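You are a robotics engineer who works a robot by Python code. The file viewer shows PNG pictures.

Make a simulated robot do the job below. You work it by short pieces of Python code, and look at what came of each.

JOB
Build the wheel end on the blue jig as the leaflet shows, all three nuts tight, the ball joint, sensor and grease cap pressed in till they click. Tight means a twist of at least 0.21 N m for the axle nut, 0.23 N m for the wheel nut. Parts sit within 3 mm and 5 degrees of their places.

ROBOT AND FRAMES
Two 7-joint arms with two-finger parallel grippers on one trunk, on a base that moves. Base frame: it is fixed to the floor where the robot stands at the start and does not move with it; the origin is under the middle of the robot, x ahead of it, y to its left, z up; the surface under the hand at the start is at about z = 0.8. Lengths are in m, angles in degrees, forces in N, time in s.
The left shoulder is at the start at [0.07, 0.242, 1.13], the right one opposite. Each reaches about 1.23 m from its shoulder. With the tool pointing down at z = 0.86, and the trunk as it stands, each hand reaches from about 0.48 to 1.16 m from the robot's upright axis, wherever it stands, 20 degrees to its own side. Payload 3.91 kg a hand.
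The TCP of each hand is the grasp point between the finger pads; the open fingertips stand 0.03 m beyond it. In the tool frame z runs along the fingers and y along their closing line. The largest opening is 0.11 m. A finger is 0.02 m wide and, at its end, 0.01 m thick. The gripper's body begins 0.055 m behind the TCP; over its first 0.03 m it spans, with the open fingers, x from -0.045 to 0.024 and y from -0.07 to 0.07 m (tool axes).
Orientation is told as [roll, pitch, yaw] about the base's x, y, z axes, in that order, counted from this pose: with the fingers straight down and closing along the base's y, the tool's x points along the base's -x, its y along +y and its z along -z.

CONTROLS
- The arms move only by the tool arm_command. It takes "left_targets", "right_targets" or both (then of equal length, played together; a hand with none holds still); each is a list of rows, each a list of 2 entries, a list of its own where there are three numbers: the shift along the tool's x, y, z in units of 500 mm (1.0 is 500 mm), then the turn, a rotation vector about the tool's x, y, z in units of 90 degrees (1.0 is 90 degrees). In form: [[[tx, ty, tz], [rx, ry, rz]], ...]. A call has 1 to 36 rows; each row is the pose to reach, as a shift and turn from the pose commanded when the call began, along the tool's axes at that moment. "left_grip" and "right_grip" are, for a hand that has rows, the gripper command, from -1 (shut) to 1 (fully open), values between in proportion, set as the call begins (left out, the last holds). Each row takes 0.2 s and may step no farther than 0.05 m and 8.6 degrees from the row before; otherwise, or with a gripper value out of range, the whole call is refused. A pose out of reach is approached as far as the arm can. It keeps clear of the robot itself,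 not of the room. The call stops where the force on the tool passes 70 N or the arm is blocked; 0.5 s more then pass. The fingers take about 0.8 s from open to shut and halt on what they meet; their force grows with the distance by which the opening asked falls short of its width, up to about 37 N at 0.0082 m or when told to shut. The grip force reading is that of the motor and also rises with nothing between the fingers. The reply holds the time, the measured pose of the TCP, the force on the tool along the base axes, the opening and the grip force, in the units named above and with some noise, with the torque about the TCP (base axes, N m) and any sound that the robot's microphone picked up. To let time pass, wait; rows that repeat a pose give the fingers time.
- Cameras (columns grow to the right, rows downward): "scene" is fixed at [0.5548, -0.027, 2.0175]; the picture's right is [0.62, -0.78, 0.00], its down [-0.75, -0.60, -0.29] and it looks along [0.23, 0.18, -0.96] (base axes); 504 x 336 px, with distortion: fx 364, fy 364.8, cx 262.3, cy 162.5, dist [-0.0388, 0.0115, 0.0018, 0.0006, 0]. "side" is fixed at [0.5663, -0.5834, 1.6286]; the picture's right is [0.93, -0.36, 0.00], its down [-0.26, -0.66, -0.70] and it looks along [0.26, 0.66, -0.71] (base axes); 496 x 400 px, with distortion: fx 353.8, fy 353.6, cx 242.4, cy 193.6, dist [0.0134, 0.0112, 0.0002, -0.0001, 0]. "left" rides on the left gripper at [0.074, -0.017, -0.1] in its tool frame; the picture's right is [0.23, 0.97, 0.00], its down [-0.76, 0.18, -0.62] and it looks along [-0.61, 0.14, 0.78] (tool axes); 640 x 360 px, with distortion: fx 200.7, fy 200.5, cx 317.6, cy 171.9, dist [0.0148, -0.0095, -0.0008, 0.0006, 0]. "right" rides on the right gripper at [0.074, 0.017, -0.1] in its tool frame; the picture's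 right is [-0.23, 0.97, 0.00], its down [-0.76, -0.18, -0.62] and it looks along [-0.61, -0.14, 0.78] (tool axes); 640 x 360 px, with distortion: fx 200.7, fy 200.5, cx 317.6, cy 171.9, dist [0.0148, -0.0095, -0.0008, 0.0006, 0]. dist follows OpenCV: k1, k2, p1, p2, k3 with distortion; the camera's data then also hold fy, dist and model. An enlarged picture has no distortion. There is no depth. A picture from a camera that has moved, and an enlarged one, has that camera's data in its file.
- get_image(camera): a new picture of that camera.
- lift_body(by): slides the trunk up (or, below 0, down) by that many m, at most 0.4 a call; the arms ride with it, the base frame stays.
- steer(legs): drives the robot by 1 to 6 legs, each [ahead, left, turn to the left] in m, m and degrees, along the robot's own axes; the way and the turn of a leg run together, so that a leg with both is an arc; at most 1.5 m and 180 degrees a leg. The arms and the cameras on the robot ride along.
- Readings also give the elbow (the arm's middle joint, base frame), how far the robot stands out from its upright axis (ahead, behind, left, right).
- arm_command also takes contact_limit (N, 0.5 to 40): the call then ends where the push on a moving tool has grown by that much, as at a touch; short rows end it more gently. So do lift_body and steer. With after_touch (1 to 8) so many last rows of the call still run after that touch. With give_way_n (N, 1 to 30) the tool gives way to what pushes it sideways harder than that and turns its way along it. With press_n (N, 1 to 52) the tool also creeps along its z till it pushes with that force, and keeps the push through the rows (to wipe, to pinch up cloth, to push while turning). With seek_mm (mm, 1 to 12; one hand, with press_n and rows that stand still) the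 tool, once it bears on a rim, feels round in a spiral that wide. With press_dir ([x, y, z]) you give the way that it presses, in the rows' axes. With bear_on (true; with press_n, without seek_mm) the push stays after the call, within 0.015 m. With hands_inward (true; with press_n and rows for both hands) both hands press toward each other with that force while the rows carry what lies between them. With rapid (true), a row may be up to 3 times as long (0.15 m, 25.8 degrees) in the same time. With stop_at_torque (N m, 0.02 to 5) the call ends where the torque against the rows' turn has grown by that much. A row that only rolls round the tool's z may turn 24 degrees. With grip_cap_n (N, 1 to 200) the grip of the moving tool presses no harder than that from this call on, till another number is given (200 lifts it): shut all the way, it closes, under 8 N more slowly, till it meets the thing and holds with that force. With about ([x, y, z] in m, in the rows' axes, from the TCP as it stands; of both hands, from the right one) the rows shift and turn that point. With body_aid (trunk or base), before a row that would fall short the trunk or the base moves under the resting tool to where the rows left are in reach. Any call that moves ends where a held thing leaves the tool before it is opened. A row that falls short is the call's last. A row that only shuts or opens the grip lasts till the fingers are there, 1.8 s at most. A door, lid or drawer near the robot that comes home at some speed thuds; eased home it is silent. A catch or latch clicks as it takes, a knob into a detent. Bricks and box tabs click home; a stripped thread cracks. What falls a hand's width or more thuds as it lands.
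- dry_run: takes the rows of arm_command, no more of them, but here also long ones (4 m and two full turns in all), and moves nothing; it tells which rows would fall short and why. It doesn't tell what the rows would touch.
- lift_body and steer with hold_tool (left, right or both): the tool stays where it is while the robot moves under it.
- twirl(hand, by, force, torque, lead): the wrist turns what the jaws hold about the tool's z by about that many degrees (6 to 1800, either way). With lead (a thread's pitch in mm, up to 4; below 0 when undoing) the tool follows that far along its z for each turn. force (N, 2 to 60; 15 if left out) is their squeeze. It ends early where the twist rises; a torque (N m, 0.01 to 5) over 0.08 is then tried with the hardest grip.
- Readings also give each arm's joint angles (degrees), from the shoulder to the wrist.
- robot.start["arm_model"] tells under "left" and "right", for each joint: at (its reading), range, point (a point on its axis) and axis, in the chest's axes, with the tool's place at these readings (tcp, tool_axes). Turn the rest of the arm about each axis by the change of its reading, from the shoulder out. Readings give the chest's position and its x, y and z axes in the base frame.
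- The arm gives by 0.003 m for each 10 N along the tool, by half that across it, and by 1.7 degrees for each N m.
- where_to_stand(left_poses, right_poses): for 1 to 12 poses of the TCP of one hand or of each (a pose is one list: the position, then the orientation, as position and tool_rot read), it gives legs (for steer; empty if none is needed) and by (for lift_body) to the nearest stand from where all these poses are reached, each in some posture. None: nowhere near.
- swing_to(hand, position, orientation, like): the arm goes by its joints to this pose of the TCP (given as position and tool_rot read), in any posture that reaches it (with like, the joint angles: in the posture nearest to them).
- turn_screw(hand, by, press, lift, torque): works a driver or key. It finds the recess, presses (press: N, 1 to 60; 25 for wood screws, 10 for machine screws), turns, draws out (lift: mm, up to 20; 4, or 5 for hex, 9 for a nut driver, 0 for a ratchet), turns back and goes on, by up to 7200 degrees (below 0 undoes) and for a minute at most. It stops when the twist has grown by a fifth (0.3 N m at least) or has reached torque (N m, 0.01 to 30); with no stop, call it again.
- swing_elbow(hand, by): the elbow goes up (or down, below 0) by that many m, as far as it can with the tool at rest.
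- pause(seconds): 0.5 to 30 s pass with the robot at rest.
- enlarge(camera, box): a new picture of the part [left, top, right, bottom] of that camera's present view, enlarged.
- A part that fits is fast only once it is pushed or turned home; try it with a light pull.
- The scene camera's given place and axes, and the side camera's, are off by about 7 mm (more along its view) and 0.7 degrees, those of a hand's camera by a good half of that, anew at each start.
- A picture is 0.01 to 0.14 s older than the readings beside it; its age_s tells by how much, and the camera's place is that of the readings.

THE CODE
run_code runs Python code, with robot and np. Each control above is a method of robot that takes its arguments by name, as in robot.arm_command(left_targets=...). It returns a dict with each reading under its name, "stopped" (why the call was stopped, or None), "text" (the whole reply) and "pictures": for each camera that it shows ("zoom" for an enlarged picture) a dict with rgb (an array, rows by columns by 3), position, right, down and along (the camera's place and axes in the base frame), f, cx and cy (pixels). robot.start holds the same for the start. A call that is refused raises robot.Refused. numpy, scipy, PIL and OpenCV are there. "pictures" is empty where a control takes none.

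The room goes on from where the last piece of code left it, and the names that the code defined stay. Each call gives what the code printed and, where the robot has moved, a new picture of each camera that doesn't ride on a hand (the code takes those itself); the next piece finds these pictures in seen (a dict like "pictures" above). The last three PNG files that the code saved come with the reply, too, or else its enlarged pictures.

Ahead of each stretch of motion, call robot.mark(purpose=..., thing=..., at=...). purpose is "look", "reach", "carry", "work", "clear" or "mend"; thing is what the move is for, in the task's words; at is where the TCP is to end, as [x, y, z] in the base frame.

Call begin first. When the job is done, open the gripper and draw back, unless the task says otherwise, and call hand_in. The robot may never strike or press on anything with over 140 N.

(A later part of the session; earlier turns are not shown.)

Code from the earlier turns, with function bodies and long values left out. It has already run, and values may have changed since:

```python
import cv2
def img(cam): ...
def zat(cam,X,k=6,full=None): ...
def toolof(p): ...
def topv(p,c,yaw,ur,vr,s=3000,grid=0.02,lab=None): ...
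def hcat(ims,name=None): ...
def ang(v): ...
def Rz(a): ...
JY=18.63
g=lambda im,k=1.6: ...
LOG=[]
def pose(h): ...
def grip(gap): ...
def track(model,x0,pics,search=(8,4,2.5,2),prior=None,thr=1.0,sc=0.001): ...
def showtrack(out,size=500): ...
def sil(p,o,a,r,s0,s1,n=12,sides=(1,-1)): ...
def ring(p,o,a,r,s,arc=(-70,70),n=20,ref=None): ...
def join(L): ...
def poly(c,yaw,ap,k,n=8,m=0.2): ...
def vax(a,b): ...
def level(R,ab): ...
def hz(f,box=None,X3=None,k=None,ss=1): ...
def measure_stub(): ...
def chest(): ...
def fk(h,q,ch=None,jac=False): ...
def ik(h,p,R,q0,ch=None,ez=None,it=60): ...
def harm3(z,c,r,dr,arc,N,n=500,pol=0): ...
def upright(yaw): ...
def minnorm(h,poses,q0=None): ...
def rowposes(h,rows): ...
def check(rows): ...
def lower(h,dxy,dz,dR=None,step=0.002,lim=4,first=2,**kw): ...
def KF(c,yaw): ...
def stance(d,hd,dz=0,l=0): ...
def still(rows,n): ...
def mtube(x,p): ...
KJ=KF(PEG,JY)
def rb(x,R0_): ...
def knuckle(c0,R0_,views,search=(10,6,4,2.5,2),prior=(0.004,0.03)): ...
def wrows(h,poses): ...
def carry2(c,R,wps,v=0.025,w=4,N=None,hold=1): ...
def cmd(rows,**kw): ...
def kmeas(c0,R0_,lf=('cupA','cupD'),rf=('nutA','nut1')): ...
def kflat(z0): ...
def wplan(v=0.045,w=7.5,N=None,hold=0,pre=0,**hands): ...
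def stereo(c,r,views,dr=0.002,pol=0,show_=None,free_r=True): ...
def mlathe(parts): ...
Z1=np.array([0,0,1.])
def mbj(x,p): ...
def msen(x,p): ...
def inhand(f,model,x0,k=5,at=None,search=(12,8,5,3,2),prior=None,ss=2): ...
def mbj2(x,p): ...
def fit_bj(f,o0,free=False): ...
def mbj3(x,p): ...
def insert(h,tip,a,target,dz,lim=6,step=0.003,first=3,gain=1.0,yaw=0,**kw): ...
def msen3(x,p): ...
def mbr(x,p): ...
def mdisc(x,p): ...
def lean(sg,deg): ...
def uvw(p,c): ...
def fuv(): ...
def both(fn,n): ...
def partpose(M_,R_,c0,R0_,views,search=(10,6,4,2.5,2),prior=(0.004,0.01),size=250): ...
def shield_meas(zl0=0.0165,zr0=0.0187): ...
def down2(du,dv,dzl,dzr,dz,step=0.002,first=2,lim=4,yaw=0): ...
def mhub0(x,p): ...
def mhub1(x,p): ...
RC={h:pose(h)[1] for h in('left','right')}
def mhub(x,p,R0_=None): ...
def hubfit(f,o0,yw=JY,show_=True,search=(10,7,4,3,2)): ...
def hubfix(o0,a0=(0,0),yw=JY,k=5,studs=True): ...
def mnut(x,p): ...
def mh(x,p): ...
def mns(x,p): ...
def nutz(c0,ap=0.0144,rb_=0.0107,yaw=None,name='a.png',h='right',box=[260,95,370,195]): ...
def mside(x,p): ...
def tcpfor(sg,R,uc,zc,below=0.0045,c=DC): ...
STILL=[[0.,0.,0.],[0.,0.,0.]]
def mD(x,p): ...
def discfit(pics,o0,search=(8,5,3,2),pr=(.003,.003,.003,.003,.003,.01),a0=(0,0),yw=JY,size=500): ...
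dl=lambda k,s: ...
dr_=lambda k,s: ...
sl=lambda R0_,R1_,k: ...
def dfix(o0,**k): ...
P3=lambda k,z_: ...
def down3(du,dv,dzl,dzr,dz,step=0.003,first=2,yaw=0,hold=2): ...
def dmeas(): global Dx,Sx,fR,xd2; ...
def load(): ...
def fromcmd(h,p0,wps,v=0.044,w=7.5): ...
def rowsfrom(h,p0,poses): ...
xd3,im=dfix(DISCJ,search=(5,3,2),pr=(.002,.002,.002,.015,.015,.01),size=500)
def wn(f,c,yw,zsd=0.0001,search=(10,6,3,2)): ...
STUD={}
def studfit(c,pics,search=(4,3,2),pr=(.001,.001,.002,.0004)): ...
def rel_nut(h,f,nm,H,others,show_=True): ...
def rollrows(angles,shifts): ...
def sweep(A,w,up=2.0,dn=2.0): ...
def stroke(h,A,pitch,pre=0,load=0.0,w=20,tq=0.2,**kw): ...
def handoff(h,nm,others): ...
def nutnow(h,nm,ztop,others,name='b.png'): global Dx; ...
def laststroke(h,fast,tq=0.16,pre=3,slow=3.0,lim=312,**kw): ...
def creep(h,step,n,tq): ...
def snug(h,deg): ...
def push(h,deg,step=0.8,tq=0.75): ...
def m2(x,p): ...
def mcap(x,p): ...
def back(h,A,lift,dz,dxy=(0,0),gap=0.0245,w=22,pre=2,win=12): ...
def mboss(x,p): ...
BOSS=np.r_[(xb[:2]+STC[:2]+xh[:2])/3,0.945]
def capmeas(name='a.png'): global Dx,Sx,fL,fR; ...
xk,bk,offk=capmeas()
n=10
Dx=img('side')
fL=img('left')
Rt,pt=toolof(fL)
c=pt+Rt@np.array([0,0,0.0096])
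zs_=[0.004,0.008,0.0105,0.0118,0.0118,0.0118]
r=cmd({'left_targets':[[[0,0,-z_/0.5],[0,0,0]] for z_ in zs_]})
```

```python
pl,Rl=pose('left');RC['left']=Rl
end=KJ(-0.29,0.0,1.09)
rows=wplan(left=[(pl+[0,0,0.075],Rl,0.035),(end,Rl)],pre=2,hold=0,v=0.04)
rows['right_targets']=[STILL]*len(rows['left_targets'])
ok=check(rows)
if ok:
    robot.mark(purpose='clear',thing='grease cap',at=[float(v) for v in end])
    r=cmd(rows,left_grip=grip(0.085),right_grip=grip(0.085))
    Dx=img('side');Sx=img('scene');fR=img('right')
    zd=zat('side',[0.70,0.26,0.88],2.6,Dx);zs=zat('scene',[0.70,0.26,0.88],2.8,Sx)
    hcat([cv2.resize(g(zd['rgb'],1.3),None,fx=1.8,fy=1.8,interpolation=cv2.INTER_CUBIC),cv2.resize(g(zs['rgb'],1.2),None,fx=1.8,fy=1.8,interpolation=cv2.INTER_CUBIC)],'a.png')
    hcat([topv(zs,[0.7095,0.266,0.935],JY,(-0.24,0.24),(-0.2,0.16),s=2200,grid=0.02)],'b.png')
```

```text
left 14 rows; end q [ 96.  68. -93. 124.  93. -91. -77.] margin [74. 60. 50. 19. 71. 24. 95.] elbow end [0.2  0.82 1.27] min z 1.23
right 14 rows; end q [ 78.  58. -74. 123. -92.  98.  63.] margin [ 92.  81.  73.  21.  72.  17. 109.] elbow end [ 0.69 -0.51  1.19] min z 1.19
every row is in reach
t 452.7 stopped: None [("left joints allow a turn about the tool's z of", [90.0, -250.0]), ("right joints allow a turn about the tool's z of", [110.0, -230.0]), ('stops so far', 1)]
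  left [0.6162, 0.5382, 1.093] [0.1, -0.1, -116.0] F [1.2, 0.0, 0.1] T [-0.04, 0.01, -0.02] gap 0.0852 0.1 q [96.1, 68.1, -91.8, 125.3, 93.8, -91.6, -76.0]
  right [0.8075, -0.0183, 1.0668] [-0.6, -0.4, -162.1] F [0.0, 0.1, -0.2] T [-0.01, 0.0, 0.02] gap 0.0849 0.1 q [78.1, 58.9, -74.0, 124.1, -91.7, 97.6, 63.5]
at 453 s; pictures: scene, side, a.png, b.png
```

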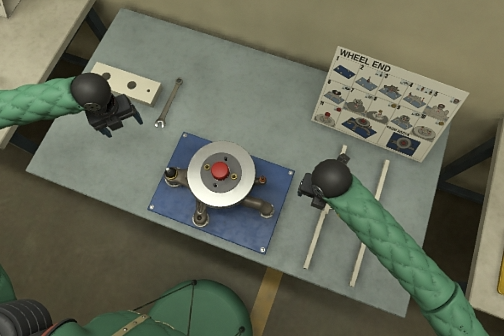

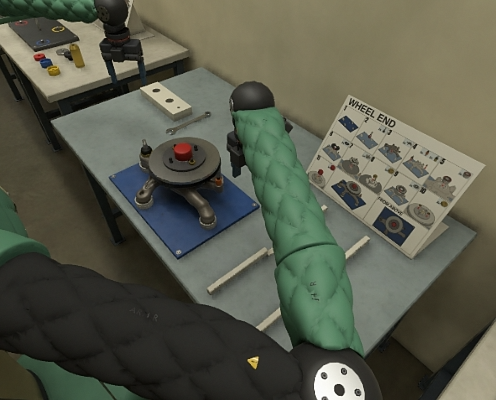

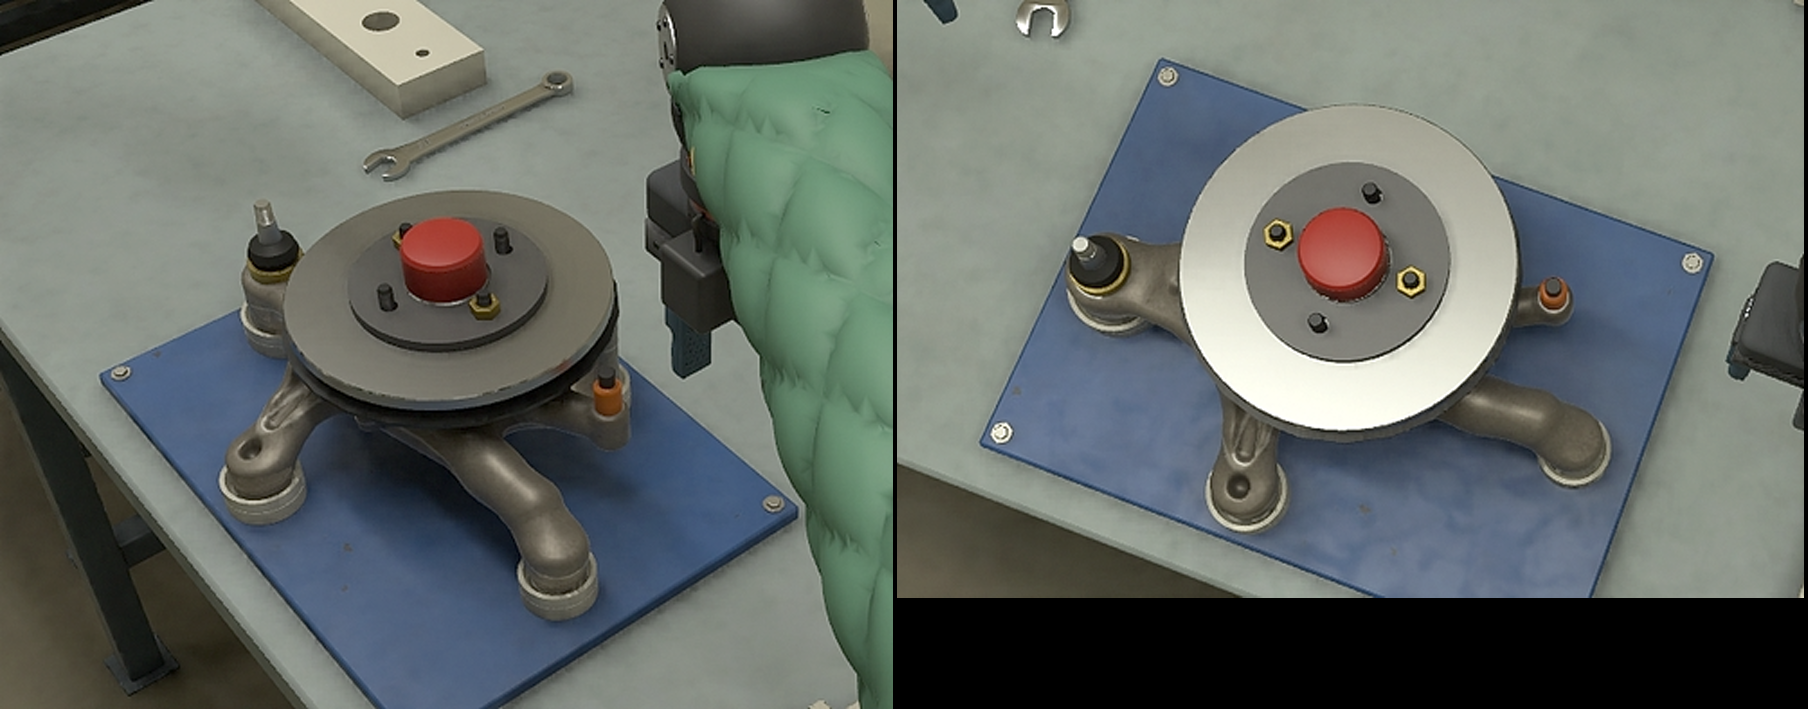

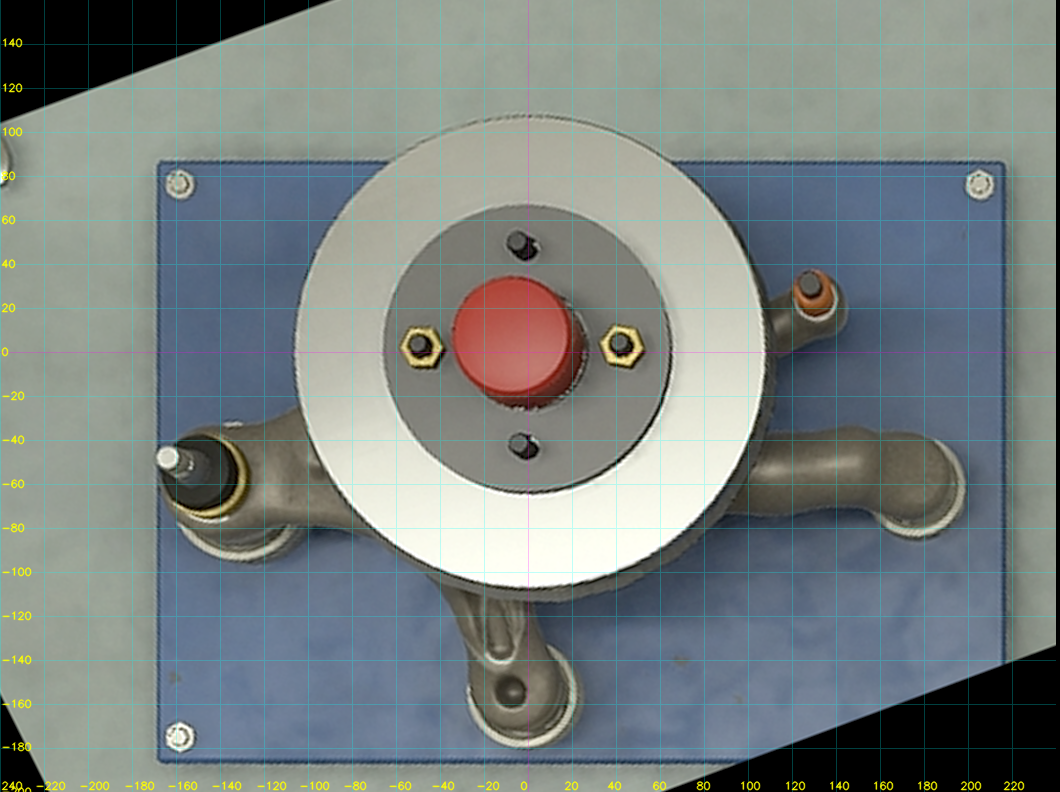

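```python
c=np.r_[BOSS[:2],0.9685]
zd=zat('side',c-[0,0,0.015],6,Dx);zs=zat('scene',c,6,Sx)
def mc(x,p):
    o=x[:3];a=vax(x[3],x[4])
    if p['cam']=='scene': return join([ring(p,o,a,0.0268,-0.004,(110,250),24),ring(p,o,a,0.0268,-0.0283,(-50,50),12),sil(p,o,a,0.0268,-0.02,-0.006,4)])
    return join([sil(p,o,a,0.0268,-0.025,-0.006,8),ring(p,o,a,0.0258,-0.0005,(120,240),14),ring(p,o,a,0.0268,-0.0045,(-60,60),14)])
x,sd,o=track(mc,[*c,0,0],[zd,zs],search=(3,2),prior=np.array([.001,.001,.002,.01,.01]));print('cap top',x[:3],'rel boss',np.round((x[:3]-BOSS)*1000,1),'tilt',np.round(np.degrees(x[3:]),2))
xd4,im=dfix(xd3[:3],search=(3,2),pr=(.002,.002,.002,.015,.015,.01),size=450);print('disc rel boss',uvw(xd4[:3],BOSS))
xs1,i_=studfit(STUD['F'],[zat('side',STUD['F'],6,Dx),zat('scene',STUD['F'],6,Sx)]);xs2_,i_=studfit(STUD['B'],[zat('side',STUD['B'],6,Dx),zat('scene',STUD['B'],6,Sx)]);print('stud yaw - jig',round(ang(xs2_[:3]-xs1[:3])-JY,2))
z_=zat('side',STUD['R'],6,Dx)
x3,sd,o3=track(lambda x,p:join([ring(p,np.r_[STUD['R'][:2],x[0]],Z1,0.0053,0,(-70,70),12),poly(np.r_[STUD['R'][:2],x[0]],x[1],0.0083,6,5,0.25)]),[0.9474,np.radians(157+90)],[z_],search=(3,2),prior=np.array([.002,.1]));print('right nut top',x3[0])
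hcat(showtrack(o,450)+showtrack(o3,300)+[g(zat('side',[0.612,0.409,0.89],6,Dx)['rgb'],1.3)],'a.png')
S_0=robot.start['pictures']['scene']['rgb']
hcat([cv2.resize(S_0,None,fx=1.7,fy=1.7,interpolation=cv2.INTER_CUBIC),cv2.resize(Sx['rgb'],None,fx=1.7,fy=1.7,interpolation=cv2.INTER_CUBIC)],'b.png')
print([(l['clock'],l['heard']) for l in LOG if 'heard' in l])
```

```text
cap top [0.7096 0.2665 0.9696] rel boss [ 0.1  0.3 24.6] tilt [-0.    1.73]
['side', 'scene'] disc [0.7104 0.2661 0.9398] tilt [0.05 0.2 ] yaw 18.96 sd [0.08 0.12 0.15 1.82 1.38 4.19]
disc rel boss [ 0.3791  0.8985 -5.2266]
stud yaw - jig 0.34
right nut top 0.9473639847479476
[(88.3, 'snap'), (103.0, 'snap'), (446.3, 'snap')]
at 453 s; pictures: a.png, b.png
```

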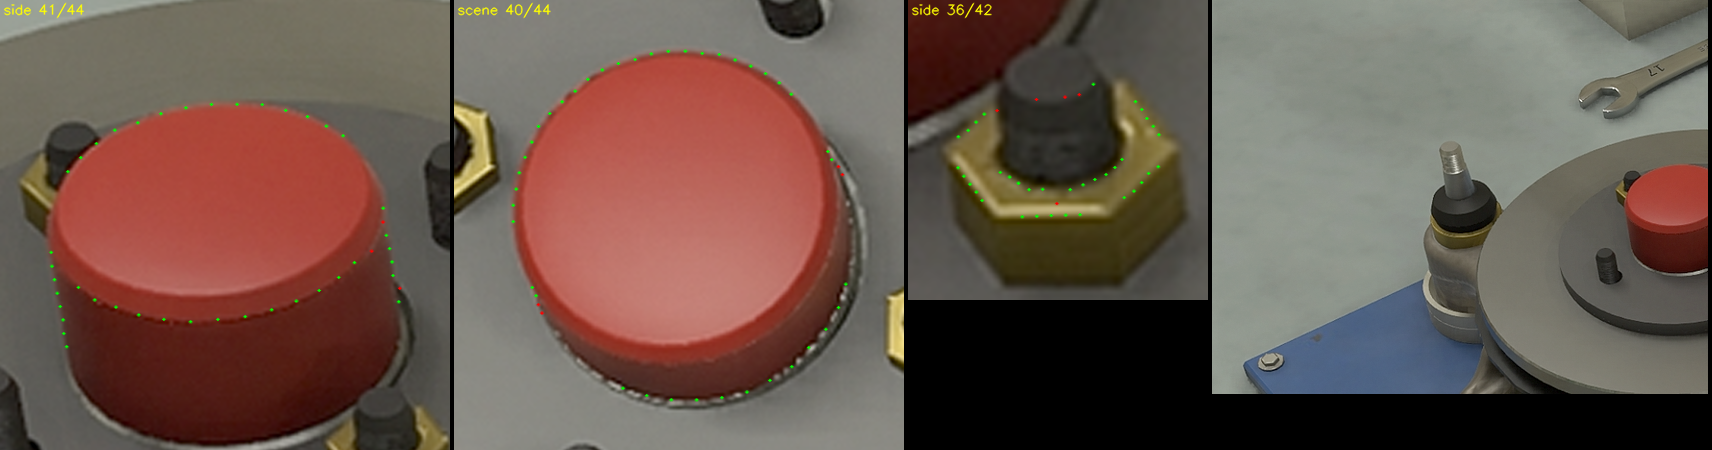

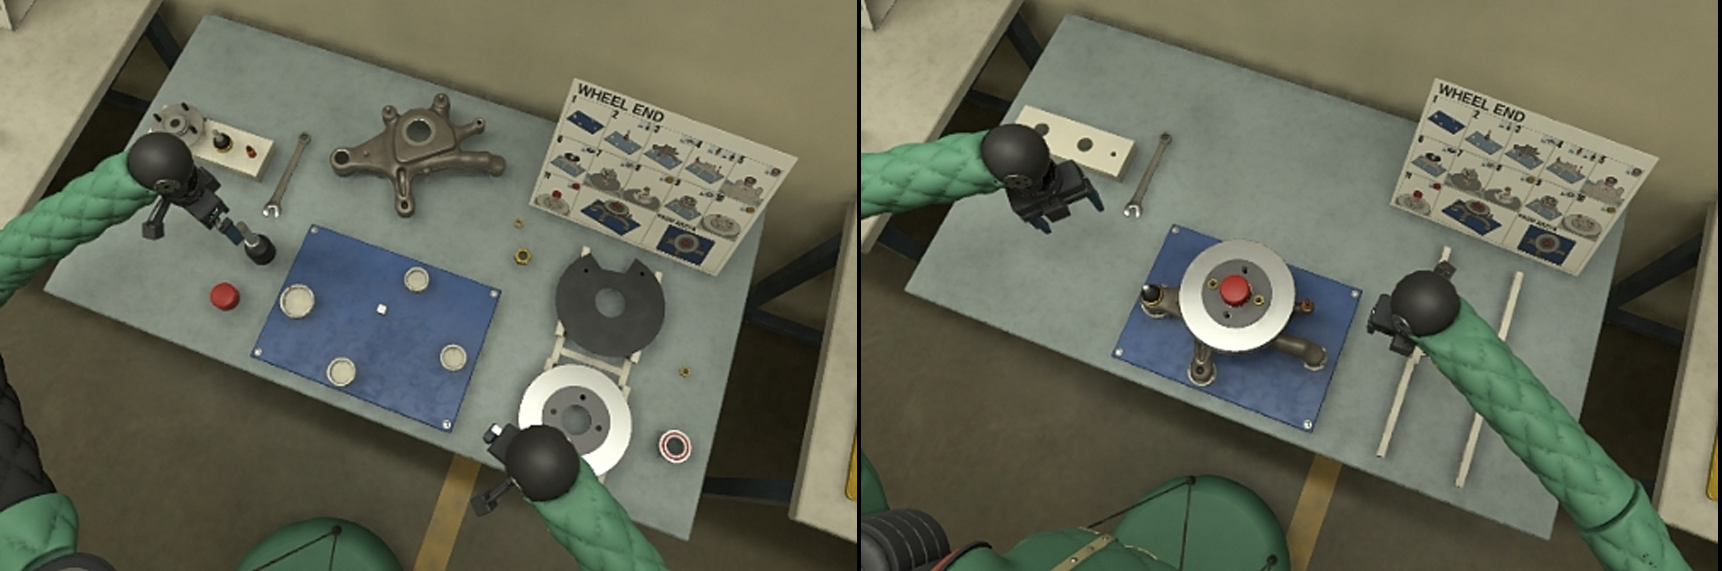

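Request:
hand_in()

```text
Handed in.
```

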